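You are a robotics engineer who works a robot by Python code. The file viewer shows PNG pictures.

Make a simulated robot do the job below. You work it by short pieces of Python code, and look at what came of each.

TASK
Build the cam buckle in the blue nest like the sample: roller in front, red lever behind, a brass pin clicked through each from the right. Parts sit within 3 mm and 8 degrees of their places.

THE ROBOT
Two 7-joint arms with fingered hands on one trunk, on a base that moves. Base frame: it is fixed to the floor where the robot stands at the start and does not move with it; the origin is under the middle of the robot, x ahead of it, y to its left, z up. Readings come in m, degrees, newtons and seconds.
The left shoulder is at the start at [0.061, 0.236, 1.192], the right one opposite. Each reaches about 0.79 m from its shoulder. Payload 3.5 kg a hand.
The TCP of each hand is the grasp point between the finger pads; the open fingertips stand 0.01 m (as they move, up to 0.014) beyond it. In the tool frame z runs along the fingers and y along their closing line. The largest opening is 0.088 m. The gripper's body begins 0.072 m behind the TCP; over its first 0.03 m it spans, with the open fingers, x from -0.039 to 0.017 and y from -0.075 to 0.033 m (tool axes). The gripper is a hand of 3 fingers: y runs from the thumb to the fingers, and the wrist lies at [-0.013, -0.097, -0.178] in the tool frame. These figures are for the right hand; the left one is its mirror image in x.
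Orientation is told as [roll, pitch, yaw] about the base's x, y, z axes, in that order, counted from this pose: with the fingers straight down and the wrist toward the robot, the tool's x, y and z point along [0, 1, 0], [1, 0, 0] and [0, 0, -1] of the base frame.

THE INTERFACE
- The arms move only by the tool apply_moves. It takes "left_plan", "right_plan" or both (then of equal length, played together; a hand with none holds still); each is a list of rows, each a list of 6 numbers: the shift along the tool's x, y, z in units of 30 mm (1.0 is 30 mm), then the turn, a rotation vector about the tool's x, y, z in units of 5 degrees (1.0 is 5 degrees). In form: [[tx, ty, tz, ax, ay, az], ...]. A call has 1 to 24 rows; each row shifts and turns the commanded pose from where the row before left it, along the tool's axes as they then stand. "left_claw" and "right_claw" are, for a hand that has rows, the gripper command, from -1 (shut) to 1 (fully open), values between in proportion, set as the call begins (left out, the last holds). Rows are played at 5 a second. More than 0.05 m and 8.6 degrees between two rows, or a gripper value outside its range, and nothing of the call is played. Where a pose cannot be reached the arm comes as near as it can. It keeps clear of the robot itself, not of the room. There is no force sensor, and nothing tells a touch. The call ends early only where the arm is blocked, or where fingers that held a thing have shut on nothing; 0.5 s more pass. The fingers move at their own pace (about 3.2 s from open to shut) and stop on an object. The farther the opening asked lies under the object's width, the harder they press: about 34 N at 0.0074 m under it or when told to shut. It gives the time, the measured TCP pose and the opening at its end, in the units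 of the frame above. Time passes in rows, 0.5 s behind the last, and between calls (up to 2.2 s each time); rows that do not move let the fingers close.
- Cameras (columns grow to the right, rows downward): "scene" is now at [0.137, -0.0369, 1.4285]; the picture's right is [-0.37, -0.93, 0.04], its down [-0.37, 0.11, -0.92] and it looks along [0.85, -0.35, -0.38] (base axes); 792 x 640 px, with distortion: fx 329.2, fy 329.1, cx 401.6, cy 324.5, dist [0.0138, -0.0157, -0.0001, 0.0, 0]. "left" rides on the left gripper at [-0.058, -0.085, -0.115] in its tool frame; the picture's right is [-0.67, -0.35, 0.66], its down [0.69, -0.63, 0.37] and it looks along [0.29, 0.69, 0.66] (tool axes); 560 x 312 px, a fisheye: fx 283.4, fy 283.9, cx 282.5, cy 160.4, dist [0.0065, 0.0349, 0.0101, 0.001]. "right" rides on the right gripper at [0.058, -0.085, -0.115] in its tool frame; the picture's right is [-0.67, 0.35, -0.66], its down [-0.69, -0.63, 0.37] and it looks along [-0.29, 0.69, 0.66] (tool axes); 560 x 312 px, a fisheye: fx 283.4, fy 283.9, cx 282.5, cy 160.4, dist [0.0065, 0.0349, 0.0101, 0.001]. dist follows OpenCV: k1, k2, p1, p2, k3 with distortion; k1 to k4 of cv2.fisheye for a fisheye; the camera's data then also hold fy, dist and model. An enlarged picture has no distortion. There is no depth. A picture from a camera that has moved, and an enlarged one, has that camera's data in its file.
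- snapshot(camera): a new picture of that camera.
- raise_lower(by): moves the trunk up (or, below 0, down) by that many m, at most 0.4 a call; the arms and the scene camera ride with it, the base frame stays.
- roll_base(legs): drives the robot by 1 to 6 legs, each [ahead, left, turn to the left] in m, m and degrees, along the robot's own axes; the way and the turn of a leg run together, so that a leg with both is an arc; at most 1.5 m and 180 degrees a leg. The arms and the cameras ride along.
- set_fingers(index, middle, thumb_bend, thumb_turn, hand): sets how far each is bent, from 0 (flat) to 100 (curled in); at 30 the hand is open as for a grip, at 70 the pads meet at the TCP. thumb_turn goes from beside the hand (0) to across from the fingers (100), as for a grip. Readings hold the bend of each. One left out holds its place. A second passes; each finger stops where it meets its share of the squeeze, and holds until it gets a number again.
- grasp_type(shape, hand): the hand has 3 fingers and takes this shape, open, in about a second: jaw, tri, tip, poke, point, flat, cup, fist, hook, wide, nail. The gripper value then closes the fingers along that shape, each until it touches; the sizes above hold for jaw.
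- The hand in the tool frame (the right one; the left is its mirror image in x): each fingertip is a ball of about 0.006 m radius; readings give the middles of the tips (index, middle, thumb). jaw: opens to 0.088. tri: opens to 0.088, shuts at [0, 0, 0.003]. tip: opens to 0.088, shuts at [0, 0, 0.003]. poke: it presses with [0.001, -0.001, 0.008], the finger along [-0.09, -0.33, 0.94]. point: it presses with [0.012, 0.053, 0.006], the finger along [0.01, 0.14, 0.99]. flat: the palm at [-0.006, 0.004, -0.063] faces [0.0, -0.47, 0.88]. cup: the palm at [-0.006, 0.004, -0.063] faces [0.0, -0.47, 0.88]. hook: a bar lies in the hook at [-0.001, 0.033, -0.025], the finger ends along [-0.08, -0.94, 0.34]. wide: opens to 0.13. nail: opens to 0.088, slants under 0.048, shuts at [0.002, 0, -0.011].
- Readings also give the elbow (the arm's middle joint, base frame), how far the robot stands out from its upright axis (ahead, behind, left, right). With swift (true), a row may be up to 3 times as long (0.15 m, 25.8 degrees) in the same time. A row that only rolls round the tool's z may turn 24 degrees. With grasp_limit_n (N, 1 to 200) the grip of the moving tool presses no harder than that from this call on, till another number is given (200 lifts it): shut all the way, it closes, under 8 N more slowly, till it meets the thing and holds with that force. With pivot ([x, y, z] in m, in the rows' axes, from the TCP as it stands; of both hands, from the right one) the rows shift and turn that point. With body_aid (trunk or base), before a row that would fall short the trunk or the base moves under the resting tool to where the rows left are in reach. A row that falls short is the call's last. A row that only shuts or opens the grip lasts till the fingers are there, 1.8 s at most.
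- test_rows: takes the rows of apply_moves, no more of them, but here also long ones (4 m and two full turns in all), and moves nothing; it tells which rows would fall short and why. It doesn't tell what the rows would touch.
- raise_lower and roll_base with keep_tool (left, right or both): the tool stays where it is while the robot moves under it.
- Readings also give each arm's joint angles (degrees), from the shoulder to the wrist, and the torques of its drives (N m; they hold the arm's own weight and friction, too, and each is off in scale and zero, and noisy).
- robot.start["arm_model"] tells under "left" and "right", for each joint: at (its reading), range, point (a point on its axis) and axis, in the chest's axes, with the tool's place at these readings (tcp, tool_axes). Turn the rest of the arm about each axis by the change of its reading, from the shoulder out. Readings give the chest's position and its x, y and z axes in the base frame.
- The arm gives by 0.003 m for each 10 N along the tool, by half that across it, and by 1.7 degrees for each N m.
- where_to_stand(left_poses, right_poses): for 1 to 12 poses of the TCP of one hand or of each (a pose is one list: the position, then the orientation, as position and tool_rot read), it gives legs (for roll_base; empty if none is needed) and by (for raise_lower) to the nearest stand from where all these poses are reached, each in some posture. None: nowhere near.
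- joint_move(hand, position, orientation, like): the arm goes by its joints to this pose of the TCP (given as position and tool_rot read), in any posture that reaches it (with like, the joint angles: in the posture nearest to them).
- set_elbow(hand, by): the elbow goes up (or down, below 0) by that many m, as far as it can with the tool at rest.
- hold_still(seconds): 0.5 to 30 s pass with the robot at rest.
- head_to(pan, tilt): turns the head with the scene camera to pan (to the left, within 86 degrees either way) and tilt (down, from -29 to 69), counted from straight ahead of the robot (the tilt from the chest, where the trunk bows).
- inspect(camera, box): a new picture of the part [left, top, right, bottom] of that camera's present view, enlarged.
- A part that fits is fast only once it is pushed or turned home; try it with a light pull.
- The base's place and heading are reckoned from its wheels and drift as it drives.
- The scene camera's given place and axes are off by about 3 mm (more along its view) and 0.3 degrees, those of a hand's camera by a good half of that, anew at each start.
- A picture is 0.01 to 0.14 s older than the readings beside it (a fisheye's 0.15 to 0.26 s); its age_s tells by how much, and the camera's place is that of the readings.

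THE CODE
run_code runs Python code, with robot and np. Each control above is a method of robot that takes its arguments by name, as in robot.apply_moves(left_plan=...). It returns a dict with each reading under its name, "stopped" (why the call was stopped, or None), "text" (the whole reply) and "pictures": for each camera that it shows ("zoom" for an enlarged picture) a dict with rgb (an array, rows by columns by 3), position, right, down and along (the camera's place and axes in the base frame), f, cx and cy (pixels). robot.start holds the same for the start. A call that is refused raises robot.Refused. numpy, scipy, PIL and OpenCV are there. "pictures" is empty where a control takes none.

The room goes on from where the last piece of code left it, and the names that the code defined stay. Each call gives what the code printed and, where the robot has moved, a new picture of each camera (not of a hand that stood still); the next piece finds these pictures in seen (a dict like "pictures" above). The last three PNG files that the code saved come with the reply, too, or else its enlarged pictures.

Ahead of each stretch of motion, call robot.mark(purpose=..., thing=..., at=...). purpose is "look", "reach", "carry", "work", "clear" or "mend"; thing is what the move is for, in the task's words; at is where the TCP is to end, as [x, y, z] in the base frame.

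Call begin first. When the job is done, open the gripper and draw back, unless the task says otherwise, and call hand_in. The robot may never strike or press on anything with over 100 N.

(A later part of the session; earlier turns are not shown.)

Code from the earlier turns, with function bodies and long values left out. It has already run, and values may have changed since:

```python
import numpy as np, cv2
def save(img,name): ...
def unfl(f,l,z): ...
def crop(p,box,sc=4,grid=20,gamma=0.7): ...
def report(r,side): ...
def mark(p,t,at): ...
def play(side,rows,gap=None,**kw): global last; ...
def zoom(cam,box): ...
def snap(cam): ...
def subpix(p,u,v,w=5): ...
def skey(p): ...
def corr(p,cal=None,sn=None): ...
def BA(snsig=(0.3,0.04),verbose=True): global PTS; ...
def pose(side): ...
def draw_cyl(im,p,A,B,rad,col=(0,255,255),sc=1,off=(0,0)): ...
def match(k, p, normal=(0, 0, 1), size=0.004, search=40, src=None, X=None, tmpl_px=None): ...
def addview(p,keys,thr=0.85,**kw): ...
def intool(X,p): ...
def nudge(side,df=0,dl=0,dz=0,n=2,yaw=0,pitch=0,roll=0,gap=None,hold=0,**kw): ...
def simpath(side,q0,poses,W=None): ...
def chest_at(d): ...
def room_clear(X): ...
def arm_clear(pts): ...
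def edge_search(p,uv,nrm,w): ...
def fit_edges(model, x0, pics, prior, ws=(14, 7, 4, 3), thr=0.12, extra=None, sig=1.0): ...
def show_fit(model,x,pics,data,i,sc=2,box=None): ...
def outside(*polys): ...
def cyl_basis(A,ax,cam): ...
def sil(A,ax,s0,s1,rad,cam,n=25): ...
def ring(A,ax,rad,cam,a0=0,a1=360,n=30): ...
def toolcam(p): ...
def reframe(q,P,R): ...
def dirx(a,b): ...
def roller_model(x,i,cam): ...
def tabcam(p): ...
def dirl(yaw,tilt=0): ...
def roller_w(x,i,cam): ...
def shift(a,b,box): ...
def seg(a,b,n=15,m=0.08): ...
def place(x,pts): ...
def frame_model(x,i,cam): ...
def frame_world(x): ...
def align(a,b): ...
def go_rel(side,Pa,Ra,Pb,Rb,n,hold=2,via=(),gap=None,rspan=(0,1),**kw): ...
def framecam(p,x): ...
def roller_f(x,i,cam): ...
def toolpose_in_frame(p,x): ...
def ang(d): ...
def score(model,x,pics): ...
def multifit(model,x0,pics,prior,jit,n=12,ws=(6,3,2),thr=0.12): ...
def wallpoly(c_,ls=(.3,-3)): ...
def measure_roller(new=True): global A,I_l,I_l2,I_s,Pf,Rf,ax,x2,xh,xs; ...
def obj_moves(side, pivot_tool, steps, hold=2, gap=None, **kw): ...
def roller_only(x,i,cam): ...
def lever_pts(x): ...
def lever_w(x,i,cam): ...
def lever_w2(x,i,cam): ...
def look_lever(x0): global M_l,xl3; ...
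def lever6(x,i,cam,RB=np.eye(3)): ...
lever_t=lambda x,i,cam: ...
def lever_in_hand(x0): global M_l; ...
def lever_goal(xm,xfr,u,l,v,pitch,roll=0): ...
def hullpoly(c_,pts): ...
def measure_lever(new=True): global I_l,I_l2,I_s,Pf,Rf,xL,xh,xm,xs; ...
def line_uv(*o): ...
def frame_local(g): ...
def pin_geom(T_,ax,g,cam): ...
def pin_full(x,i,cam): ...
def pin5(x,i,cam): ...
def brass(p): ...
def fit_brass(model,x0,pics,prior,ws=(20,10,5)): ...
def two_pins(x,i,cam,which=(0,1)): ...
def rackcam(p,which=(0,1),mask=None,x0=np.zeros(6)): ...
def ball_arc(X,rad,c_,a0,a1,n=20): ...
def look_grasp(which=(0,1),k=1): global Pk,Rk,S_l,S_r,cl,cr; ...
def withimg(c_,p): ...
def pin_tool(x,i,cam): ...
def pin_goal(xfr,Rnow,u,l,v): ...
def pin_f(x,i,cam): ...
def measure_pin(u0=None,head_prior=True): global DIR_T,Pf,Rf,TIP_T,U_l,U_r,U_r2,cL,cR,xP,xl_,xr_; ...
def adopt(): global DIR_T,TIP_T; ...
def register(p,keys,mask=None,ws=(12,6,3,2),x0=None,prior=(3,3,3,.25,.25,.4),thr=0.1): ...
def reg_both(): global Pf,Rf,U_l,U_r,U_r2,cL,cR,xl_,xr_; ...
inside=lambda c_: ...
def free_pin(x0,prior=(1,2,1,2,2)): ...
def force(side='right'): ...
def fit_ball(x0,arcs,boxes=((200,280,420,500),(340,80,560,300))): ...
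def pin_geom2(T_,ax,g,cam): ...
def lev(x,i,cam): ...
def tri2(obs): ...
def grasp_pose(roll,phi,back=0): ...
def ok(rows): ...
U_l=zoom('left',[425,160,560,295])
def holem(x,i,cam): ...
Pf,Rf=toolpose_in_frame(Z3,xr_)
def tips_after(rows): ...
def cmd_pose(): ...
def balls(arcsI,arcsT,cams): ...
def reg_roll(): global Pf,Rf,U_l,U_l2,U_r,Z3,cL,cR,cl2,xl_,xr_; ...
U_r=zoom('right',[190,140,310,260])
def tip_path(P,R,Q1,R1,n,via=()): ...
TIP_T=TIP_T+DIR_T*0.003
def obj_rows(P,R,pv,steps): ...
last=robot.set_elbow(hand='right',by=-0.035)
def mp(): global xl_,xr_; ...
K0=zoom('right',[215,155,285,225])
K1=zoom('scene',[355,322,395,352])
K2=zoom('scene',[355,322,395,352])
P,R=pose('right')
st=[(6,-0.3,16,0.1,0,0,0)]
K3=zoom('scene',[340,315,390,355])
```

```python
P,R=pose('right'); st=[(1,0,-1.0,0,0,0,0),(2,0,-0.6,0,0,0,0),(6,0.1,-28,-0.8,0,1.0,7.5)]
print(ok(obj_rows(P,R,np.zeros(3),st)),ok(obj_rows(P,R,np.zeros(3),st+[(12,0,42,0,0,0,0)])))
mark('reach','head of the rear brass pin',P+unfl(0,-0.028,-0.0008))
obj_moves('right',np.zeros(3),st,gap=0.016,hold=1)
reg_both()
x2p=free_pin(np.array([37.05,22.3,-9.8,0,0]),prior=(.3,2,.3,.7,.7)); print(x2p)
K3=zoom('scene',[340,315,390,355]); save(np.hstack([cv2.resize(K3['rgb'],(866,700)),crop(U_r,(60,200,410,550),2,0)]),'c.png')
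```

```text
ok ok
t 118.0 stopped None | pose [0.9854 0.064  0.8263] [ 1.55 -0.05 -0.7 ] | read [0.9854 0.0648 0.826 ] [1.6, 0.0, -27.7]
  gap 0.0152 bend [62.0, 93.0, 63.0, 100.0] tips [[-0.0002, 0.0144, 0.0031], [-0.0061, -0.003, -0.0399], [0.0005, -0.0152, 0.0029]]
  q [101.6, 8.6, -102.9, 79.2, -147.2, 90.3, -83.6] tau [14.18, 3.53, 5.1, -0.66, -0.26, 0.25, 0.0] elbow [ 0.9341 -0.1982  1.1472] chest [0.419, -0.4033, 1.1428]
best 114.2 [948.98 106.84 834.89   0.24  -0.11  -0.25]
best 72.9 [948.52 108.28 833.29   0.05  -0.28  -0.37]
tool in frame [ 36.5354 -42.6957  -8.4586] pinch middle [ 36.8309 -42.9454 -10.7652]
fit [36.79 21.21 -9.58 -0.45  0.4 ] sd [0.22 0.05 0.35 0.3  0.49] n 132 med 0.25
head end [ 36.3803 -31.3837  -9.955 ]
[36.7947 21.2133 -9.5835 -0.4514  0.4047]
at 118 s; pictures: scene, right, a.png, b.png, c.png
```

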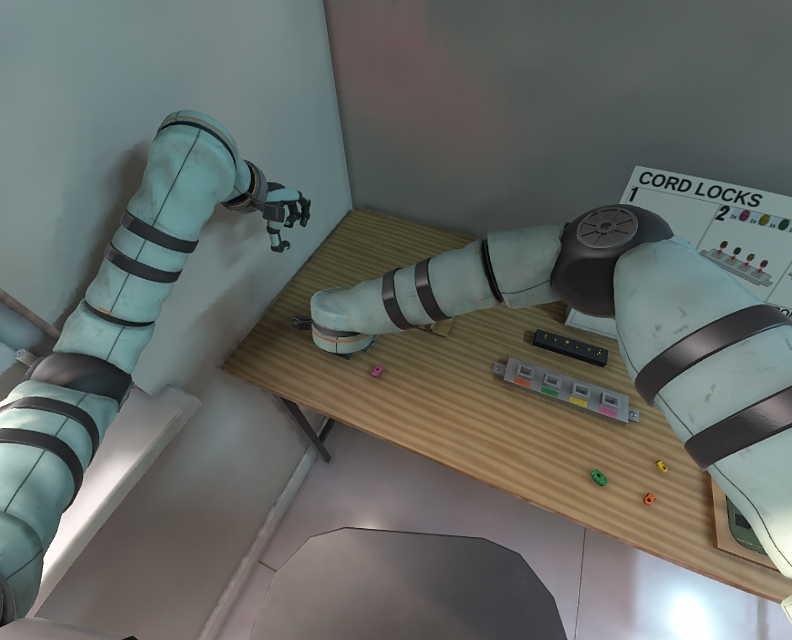

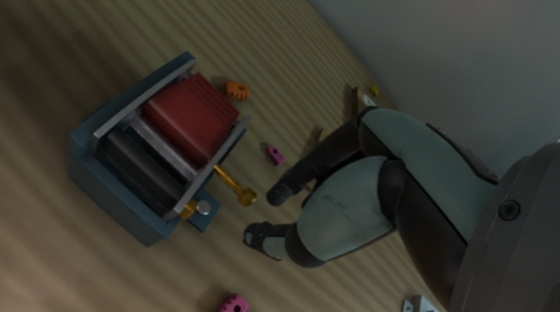

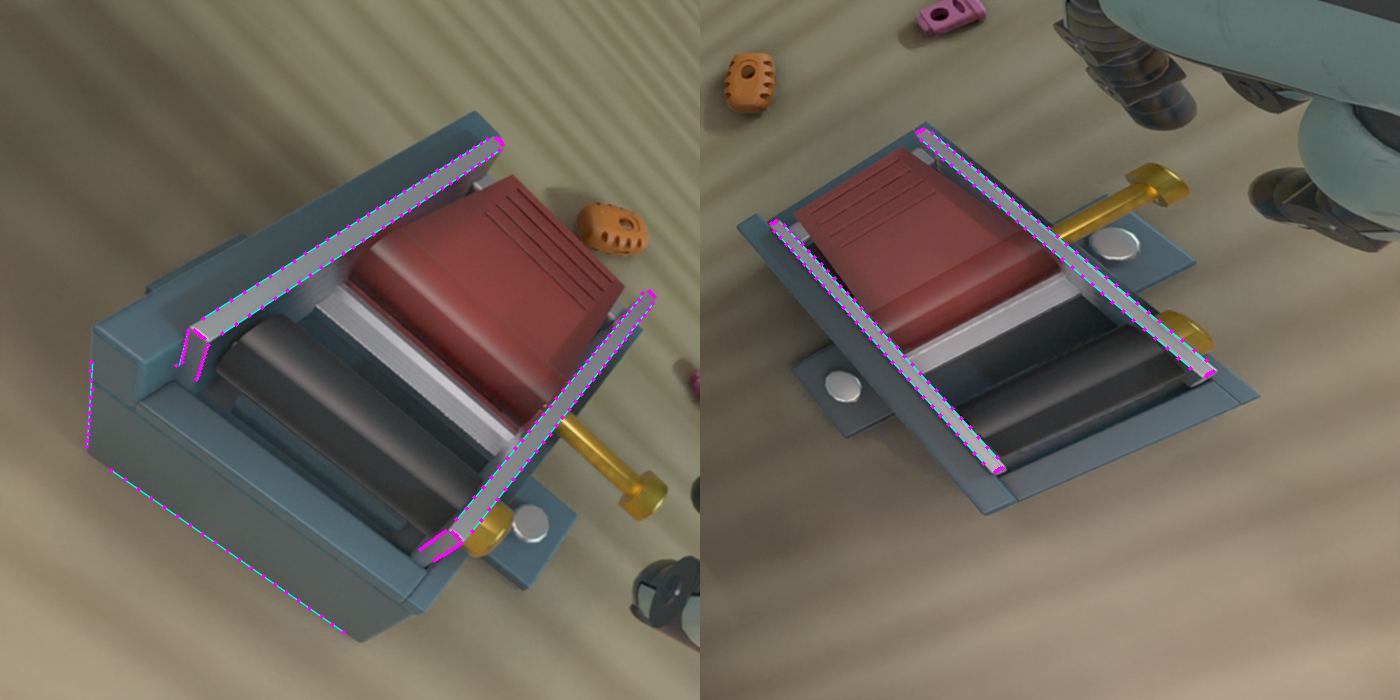

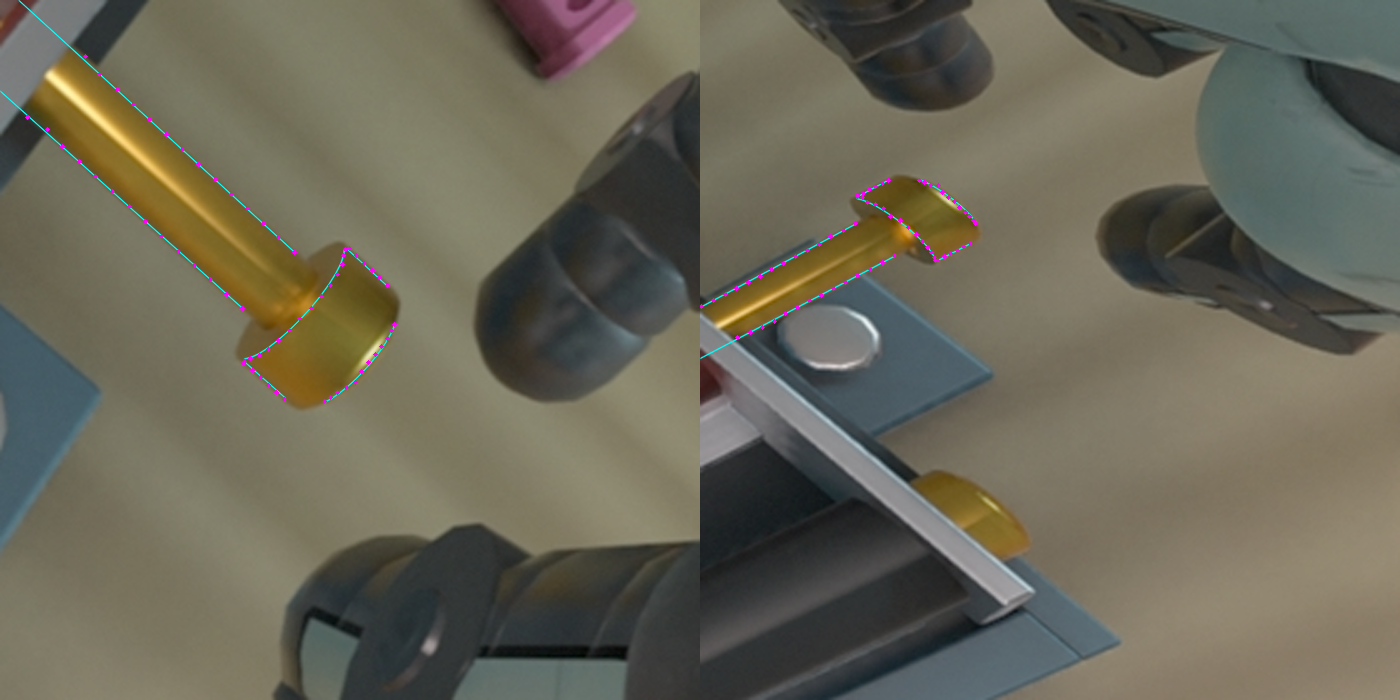

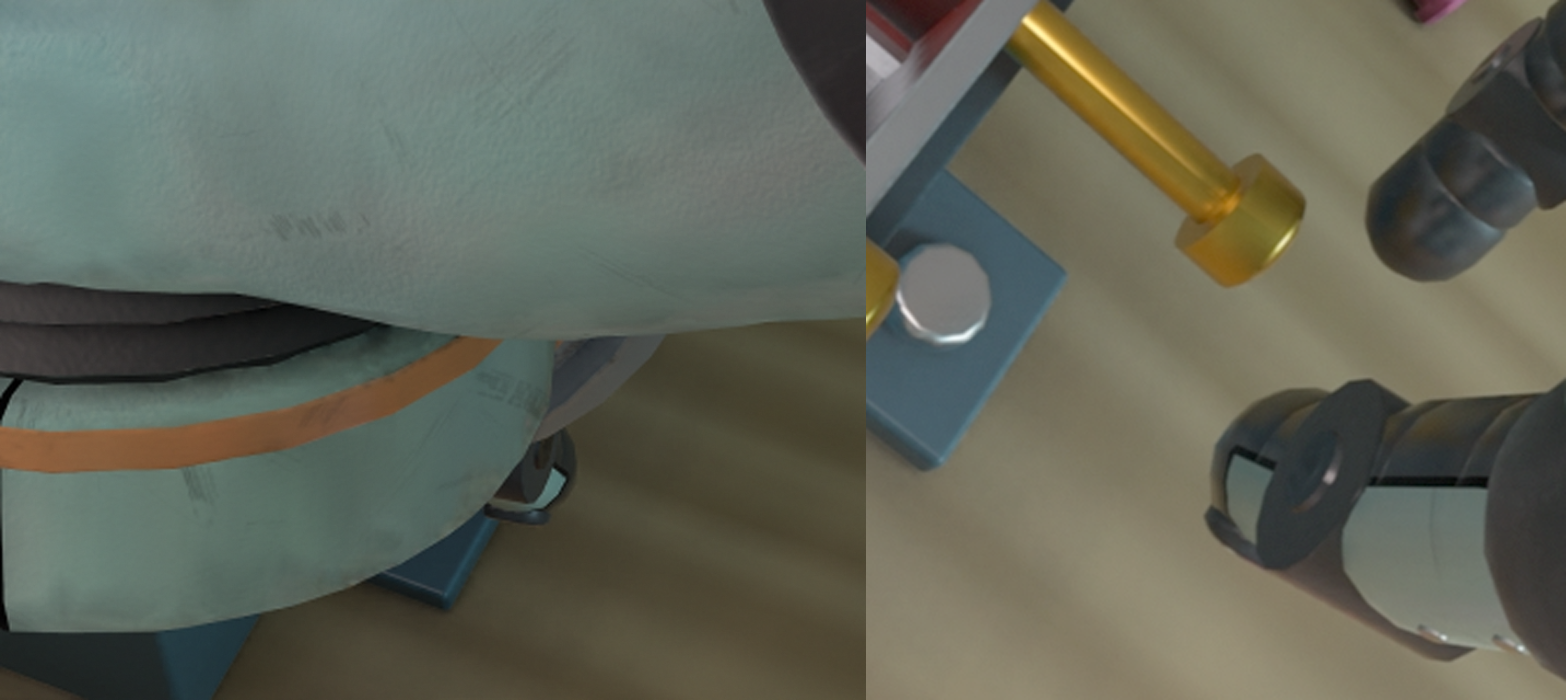

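```python
nudge('right',df=1.1,dl=0,dz=-0.6,n=2,gap=0,hold=4,grasp_limit_n=20)
reg_both()
save(np.hstack([crop(U_r,(150,220,430,500),2.5,20),crop(U_l,(280,40,560,320),2.5,20)]),'b.png')
```

```text
t 120.1 stopped None | pose [0.986  0.0652 0.8255] [ 1.52  0.01 -0.65] | read [0.9865 0.0646 0.826 ] [1.5, 0.0, -27.8]
  gap 0.0 bend [69.0, 95.0, 70.0, 100.0] tips [[0.0005, 0.0028, 0.0039], [-0.0073, -0.0026, -0.0415], [-0.001, -0.0064, 0.0025]]
  q [101.6, 8.5, -102.9, 78.9, -147.0, 90.2, -83.9] tau [14.12, 4.4, 4.95, -0.51, -0.32, 0.19, 0.04] elbow [ 0.9326 -0.2029  1.1418] chest [0.4191, -0.4029, 1.1428]
best 114.5 [947.89 108.81 834.87   0.1   -0.07  -0.17]
best 65.8 [947.56 108.57 833.67   0.09  -0.39  -0.34]
tool in frame [ 38.2068 -43.5371  -9.3623] pinch middle [ 38.5018 -43.7821 -11.6695]
at 120 s; pictures: scene, right, a.png, b.png
```

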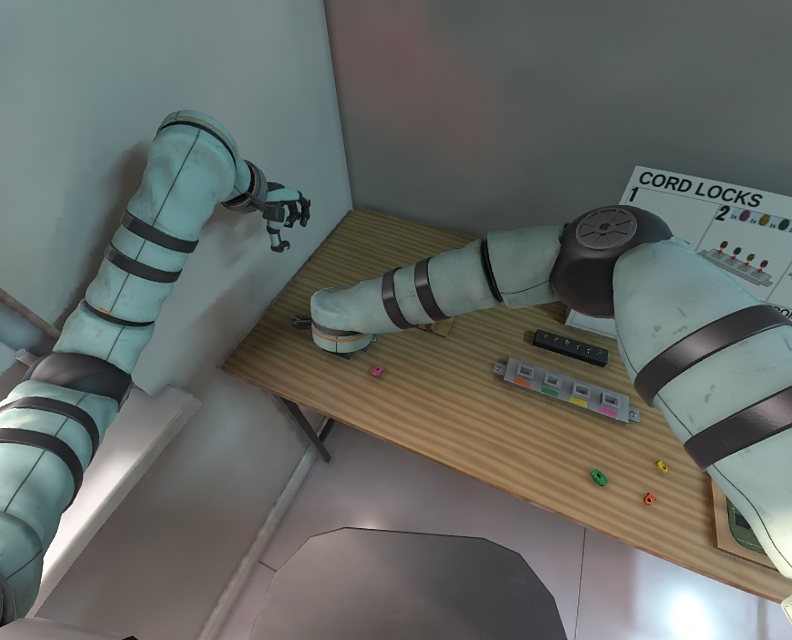

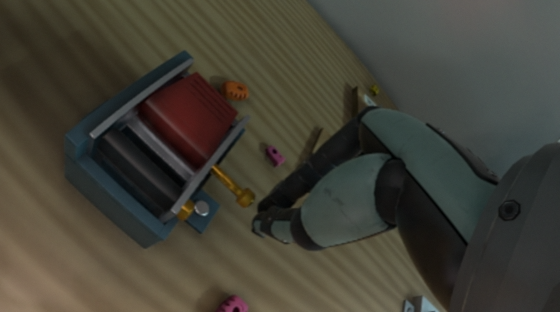

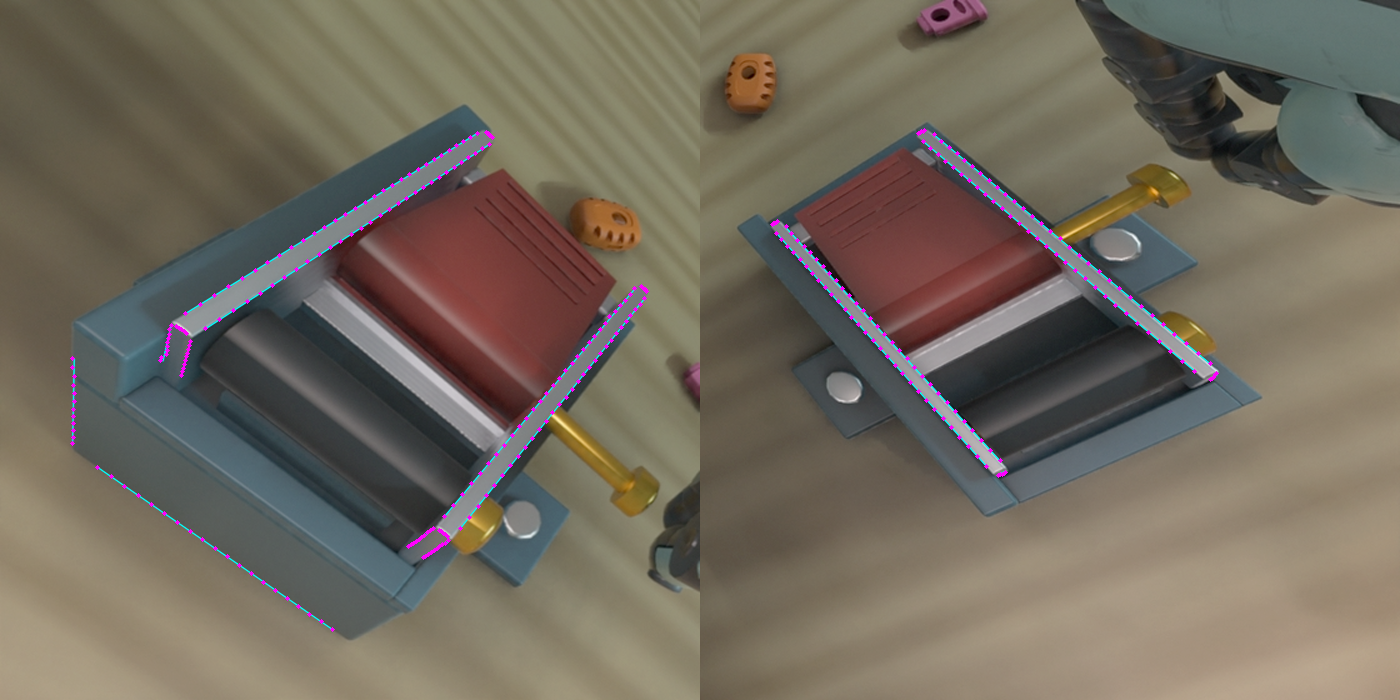

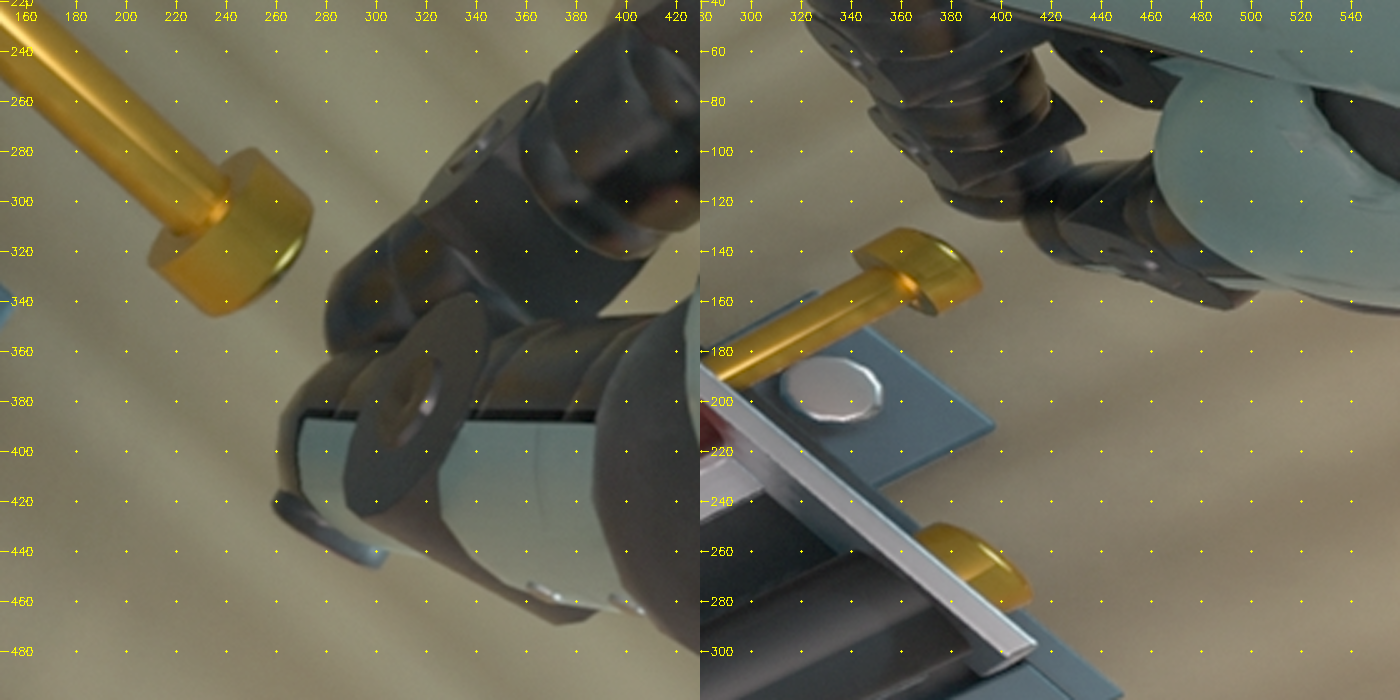

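```python
s_=robot.snapshot(camera='right'); print(s_['text'][:900])
reg_both()
save(np.hstack([crop(U_r,(150,220,430,500),2.5,20),crop(U_l,(280,40,560,320),2.5,20)]),'b.png')
```

```text
taken
best 114.9 [947.9  108.81 834.87   0.09  -0.06  -0.17]
best 70.1 [947.87 108.55 833.36   0.07  -0.3   -0.38]
tool in frame [ 38.195  -43.5363  -9.3597] pinch middle [ 38.4902 -43.7812 -11.6668]
at 120 s; pictures: a.png, b.png
```

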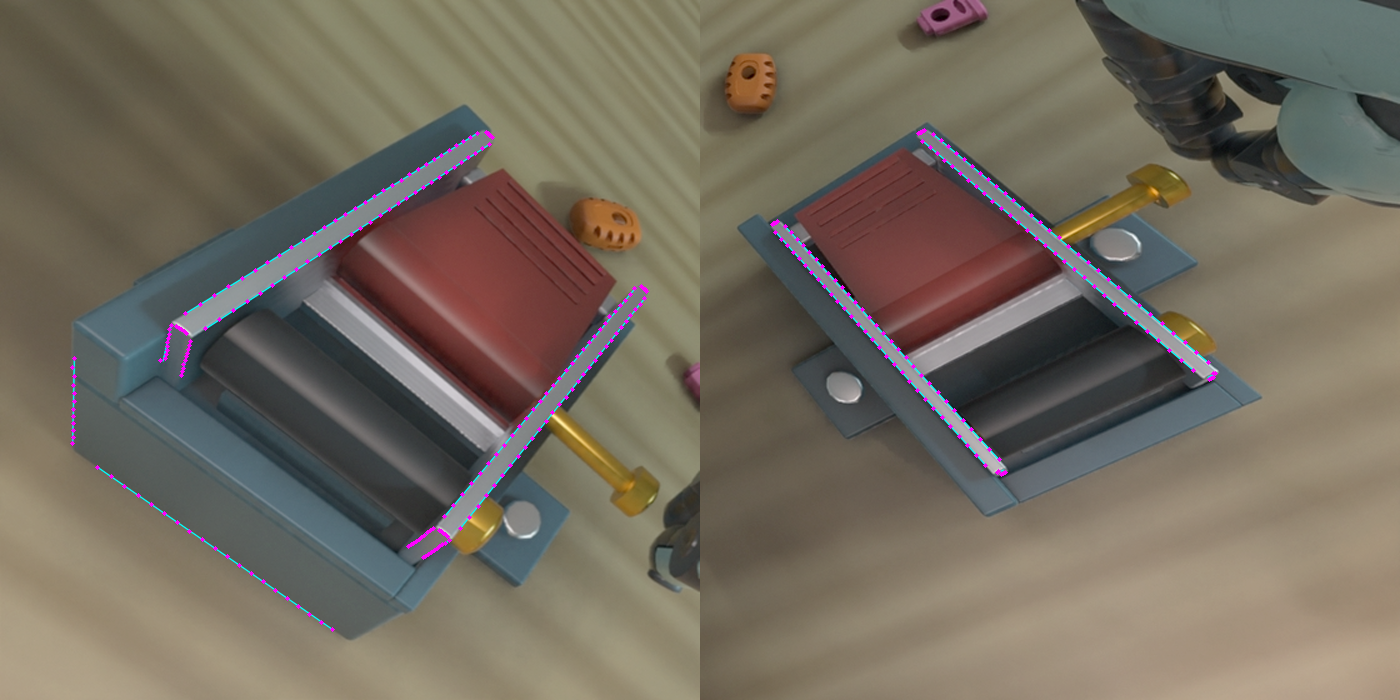

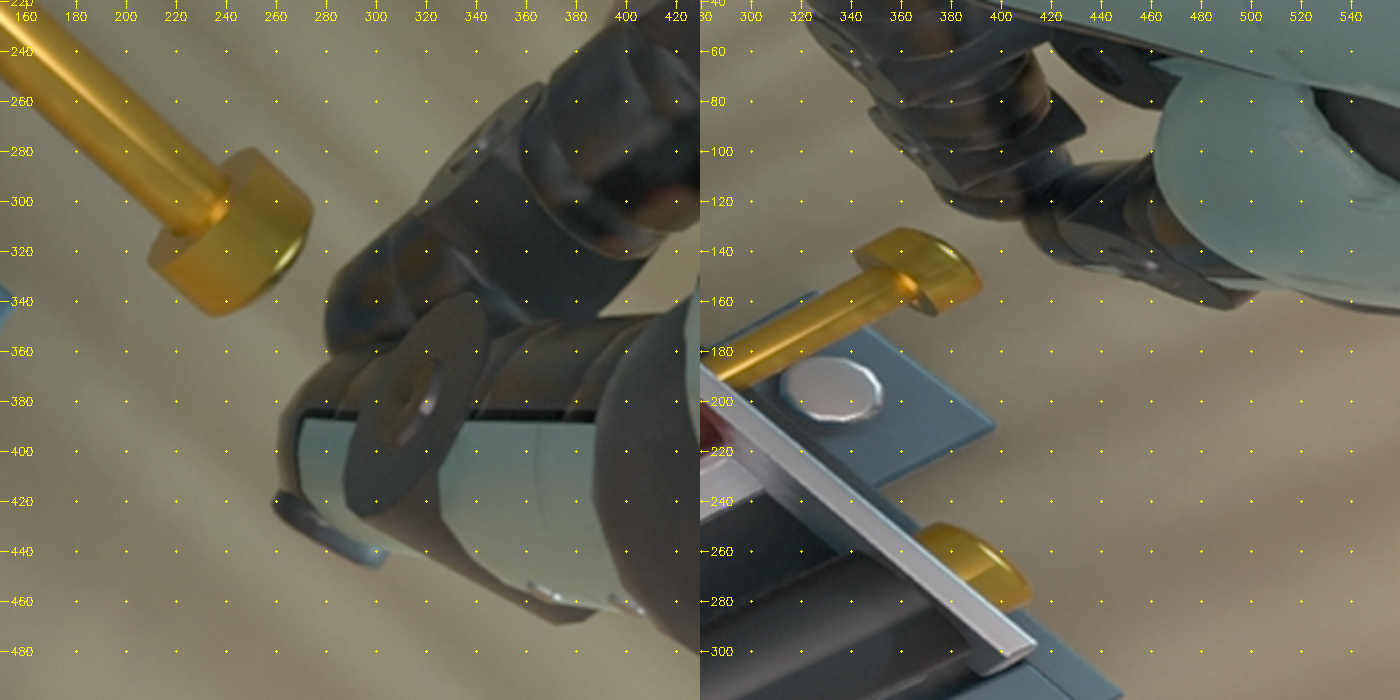

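```python
P,R=pose('right'); mark('work','brass pin (rear)',P+unfl(-0.002,0.028,0.001))
nudge('right',df=-2.2,dl=2.5,dz=1.0,n=4,hold=2)
tau0=np.array(last['right_joint torques'])
reg_both()
save(np.hstack([crop(U_r,(150,220,430,500),2.5,20),crop(U_l,(280,40,560,320),2.5,20)]),'b.png')
```

```text
t 121.6 stopped None | pose [0.9834 0.0667 0.8271] [ 1.46  0.12 -0.75] | read [0.9841 0.0672 0.8266] [1.5, 0.0, -27.8]
  gap 0.0 bend [70.0, 97.0, 70.0, 100.0] tips [[0.0023, 0.0045, 0.0032], [-0.0072, -0.0029, -0.0442], [-0.0013, -0.0052, 0.0022]]
  q [101.8, 8.1, -102.8, 78.7, -146.9, 90.4, -83.8] tau [13.95, 4.4, 4.81, -0.62, -0.36, 0.17, 0.01] elbow [ 0.9334 -0.1995  1.1427] chest [0.4191, -0.4029, 1.1428]
best 112.6 [948.36 108.37 835.79   0.09   0.03  -0.27]
best 72.4 [948.16 108.6  833.12   0.05  -0.27  -0.38]
tool in frame [ 35.2318 -41.5499  -8.5589] pinch middle [ 35.5259 -41.7972 -10.8659]
at 122 s; pictures: scene, right, a.png, b.png
```

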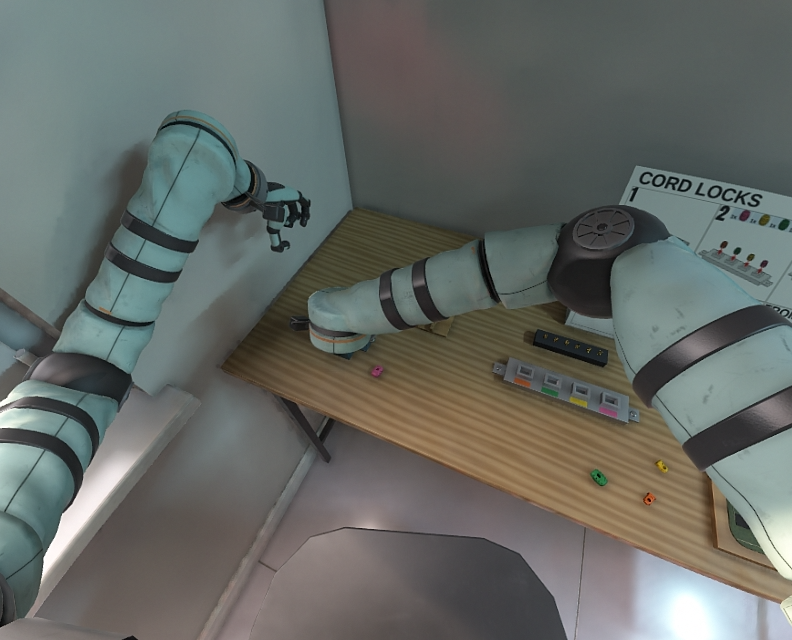

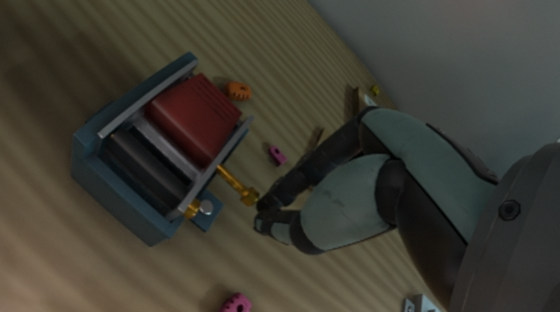

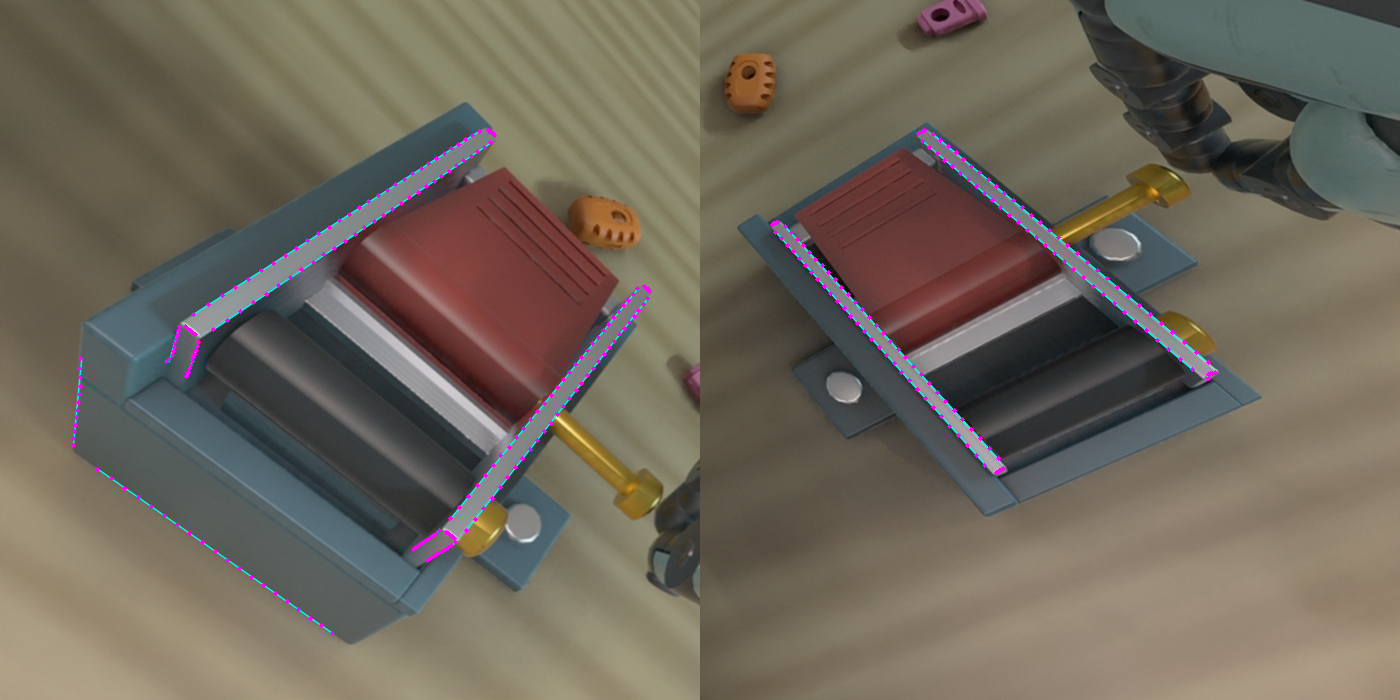

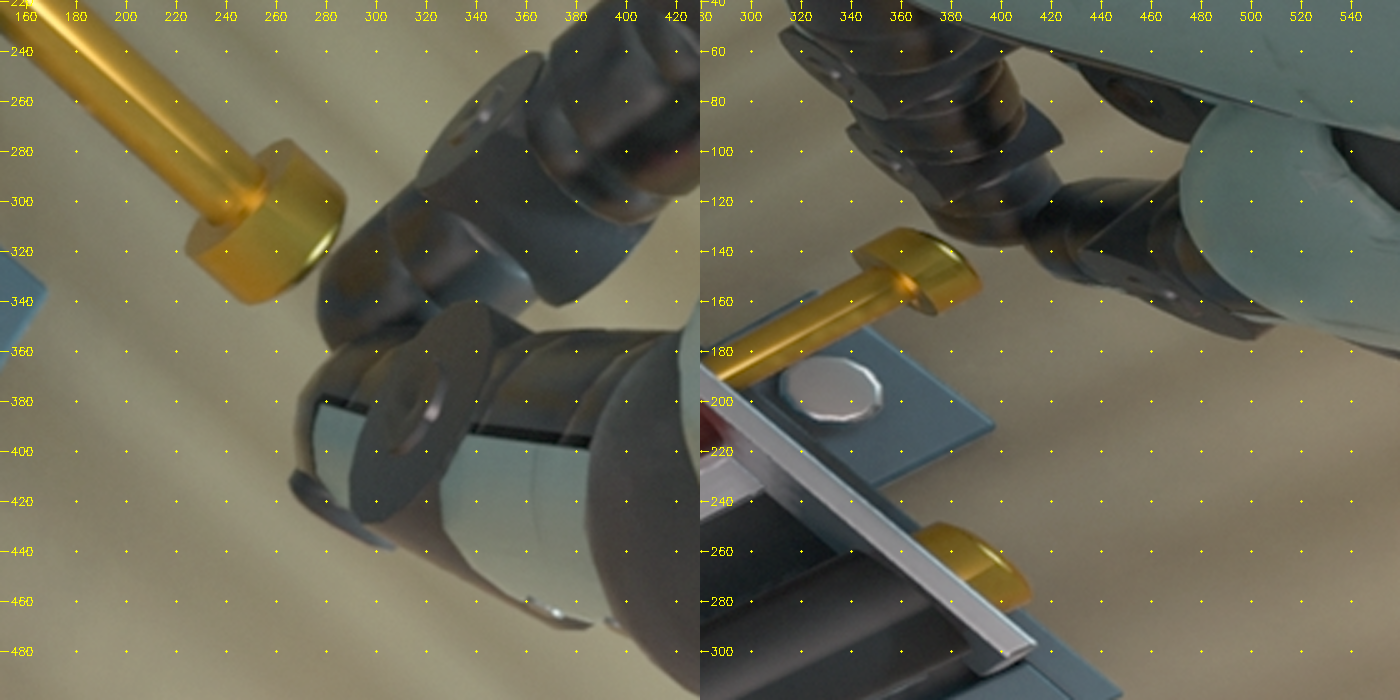

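```python
xb=fit_ball(np.r_[Pf*1e3+Rf@np.array([1.2,3.0,2.0]),5.8],[(170,225),(60,140)])
P,R=pose('right'); st=[(6,0.2,11,0,0,0,0)]; print(ok(obj_rows(P,R,np.zeros(3),st)))
if np.hypot(xb[0]-36.7,xb[2]+9.95)<3:
    obj_moves('right',np.zeros(3),st); force(); reg_both()
    save(np.hstack([crop(U_r,(150,220,430,500),2.5,20),crop(U_l,(240,60,520,340),2.5,20)]),'b.png')
```

```text
fit [ 39.08 -40.   -10.43   5.76] sd [0.15 0.18 0.28 0.12] n 40 med 0.35
ball in tool [1.5342 3.8391 1.9047]
ok
t 123.7 stopped None | pose [0.9845 0.0755 0.826 ] [ 1.42  0.08 -0.74] | read [0.9829 0.0748 0.8271] [1.4, 0.0, -27.8]
  gap 0.0 bend [75.0, 99.0, 75.0, 100.0] tips [[0.0039, -0.0091, -0.0024], [-0.0067, -0.0015, -0.0476], [-0.0045, 0.0053, -0.0016]]
  q [101.8, 6.3, -102.6, 75.7, -146.1, 90.1, -85.0] tau [16.16, 1.82, 7.05, -0.44, -0.97, -0.93, 0.28] elbow [ 0.9278 -0.1945  1.1422] chest [0.4187, -0.405, 1.1433]
force (f,l,z) [-1.6  7.   1.9]
best 98.0 [947.61 109.27 834.58   0.1   -0.34  -0.15]
best 68.6 [945.73 108.81 834.35   0.08  -0.36  -0.44]
tool in frame [ 36.9202 -33.6524  -8.7702] pinch middle [ 37.2007 -33.9025 -11.0787]
at 124 s; pictures: scene, right, c.png, a.png, b.png
```

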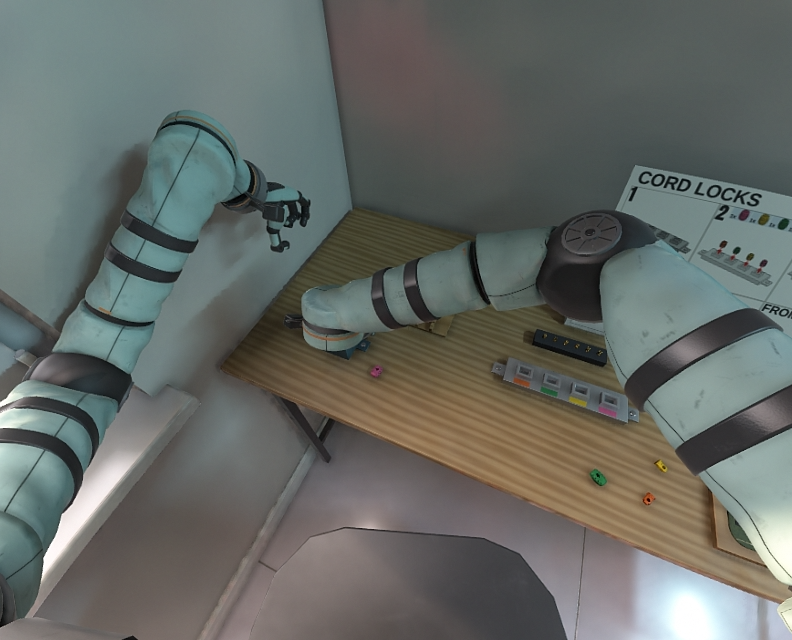

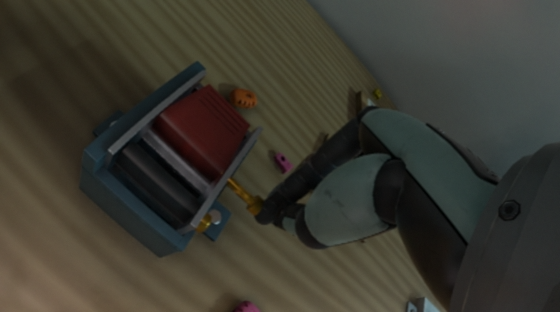

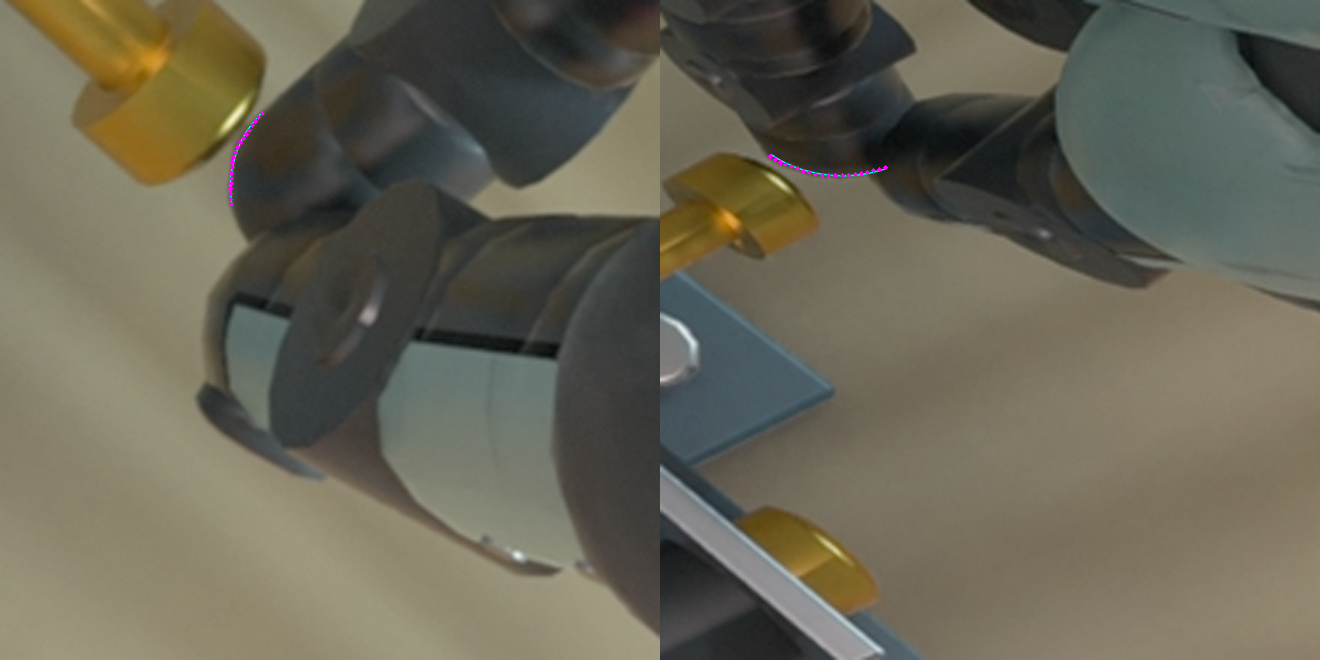

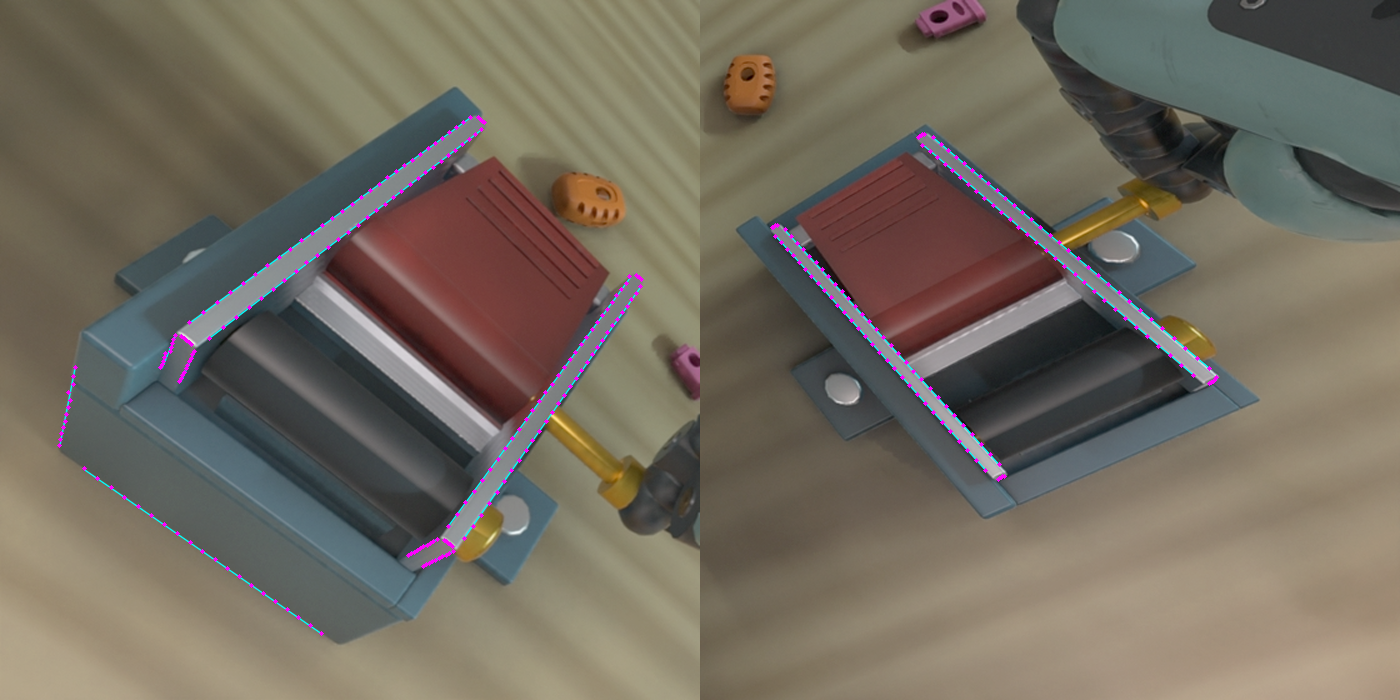

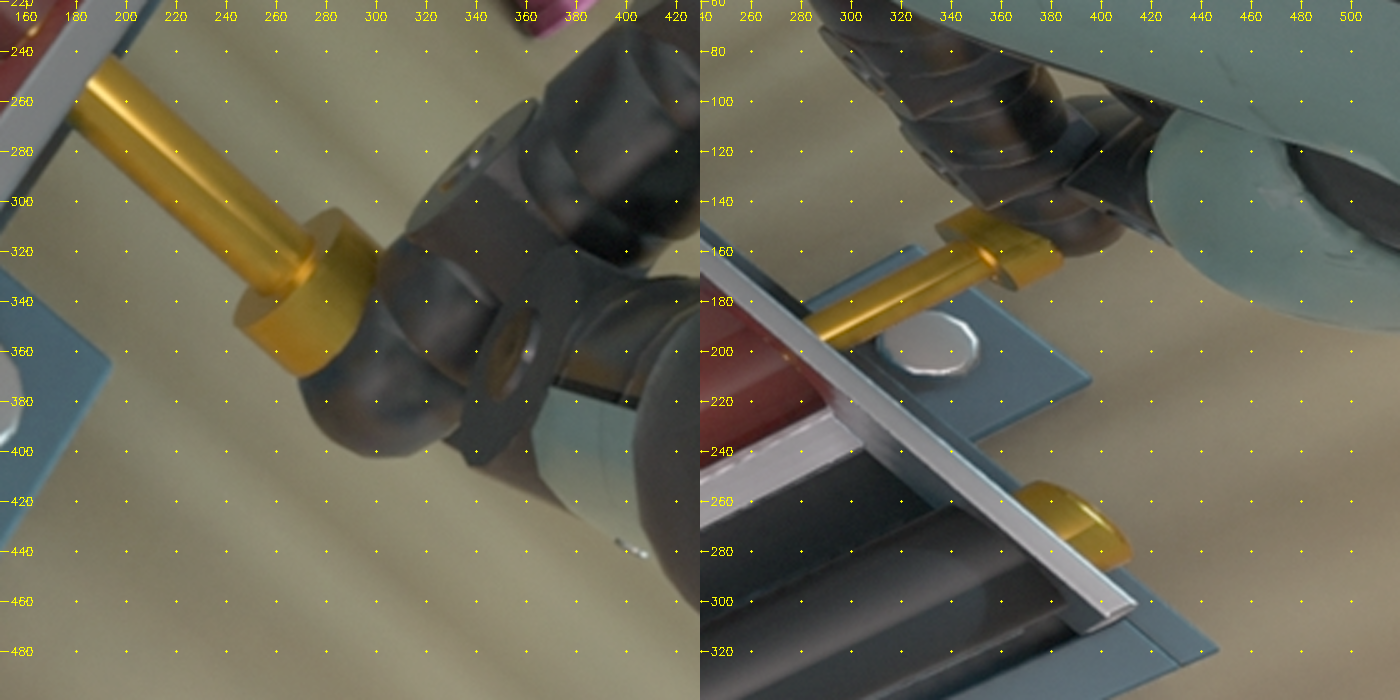

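```python
reg_both()
save(np.hstack([crop(U_r,(150,220,430,500),2.5,20),crop(U_l,(240,60,520,340),2.5,20)]),'c.png')
x2p=free_pin(np.array([37.05,25,-9.8,0,0]),prior=(.3,3,.3,.7,.7)); print(x2p)
print(robot.test_rows(right_plan=[[0.]*6])['text'])
```

```text
best 98.2 [947.61 109.27 834.59   0.11  -0.34  -0.15]
best 73.2 [946.16 108.77 833.87   0.05  -0.27  -0.47]
tool in frame [ 36.922  -33.653   -8.7723] pinch middle [ 37.2024 -33.9034 -11.0807]
fit [36.88 24.15 -9.57 -1.42 -0.7 ] sd [0.25 0.06 0.44 0.34 0.63] n 120 med 0.25
head end [ 35.578  -28.4291  -8.9292]
[36.8781 24.1509 -9.573  -1.4164 -0.7013]
every row is in reach
right fingertips at the last pose, as now bent (base frame): [[0.906, -0.37, 0.829], [0.907, -0.384, 0.874], [0.915, -0.385, 0.829]]
at 124 s; pictures: scene, a.png, c.png, b.png
```

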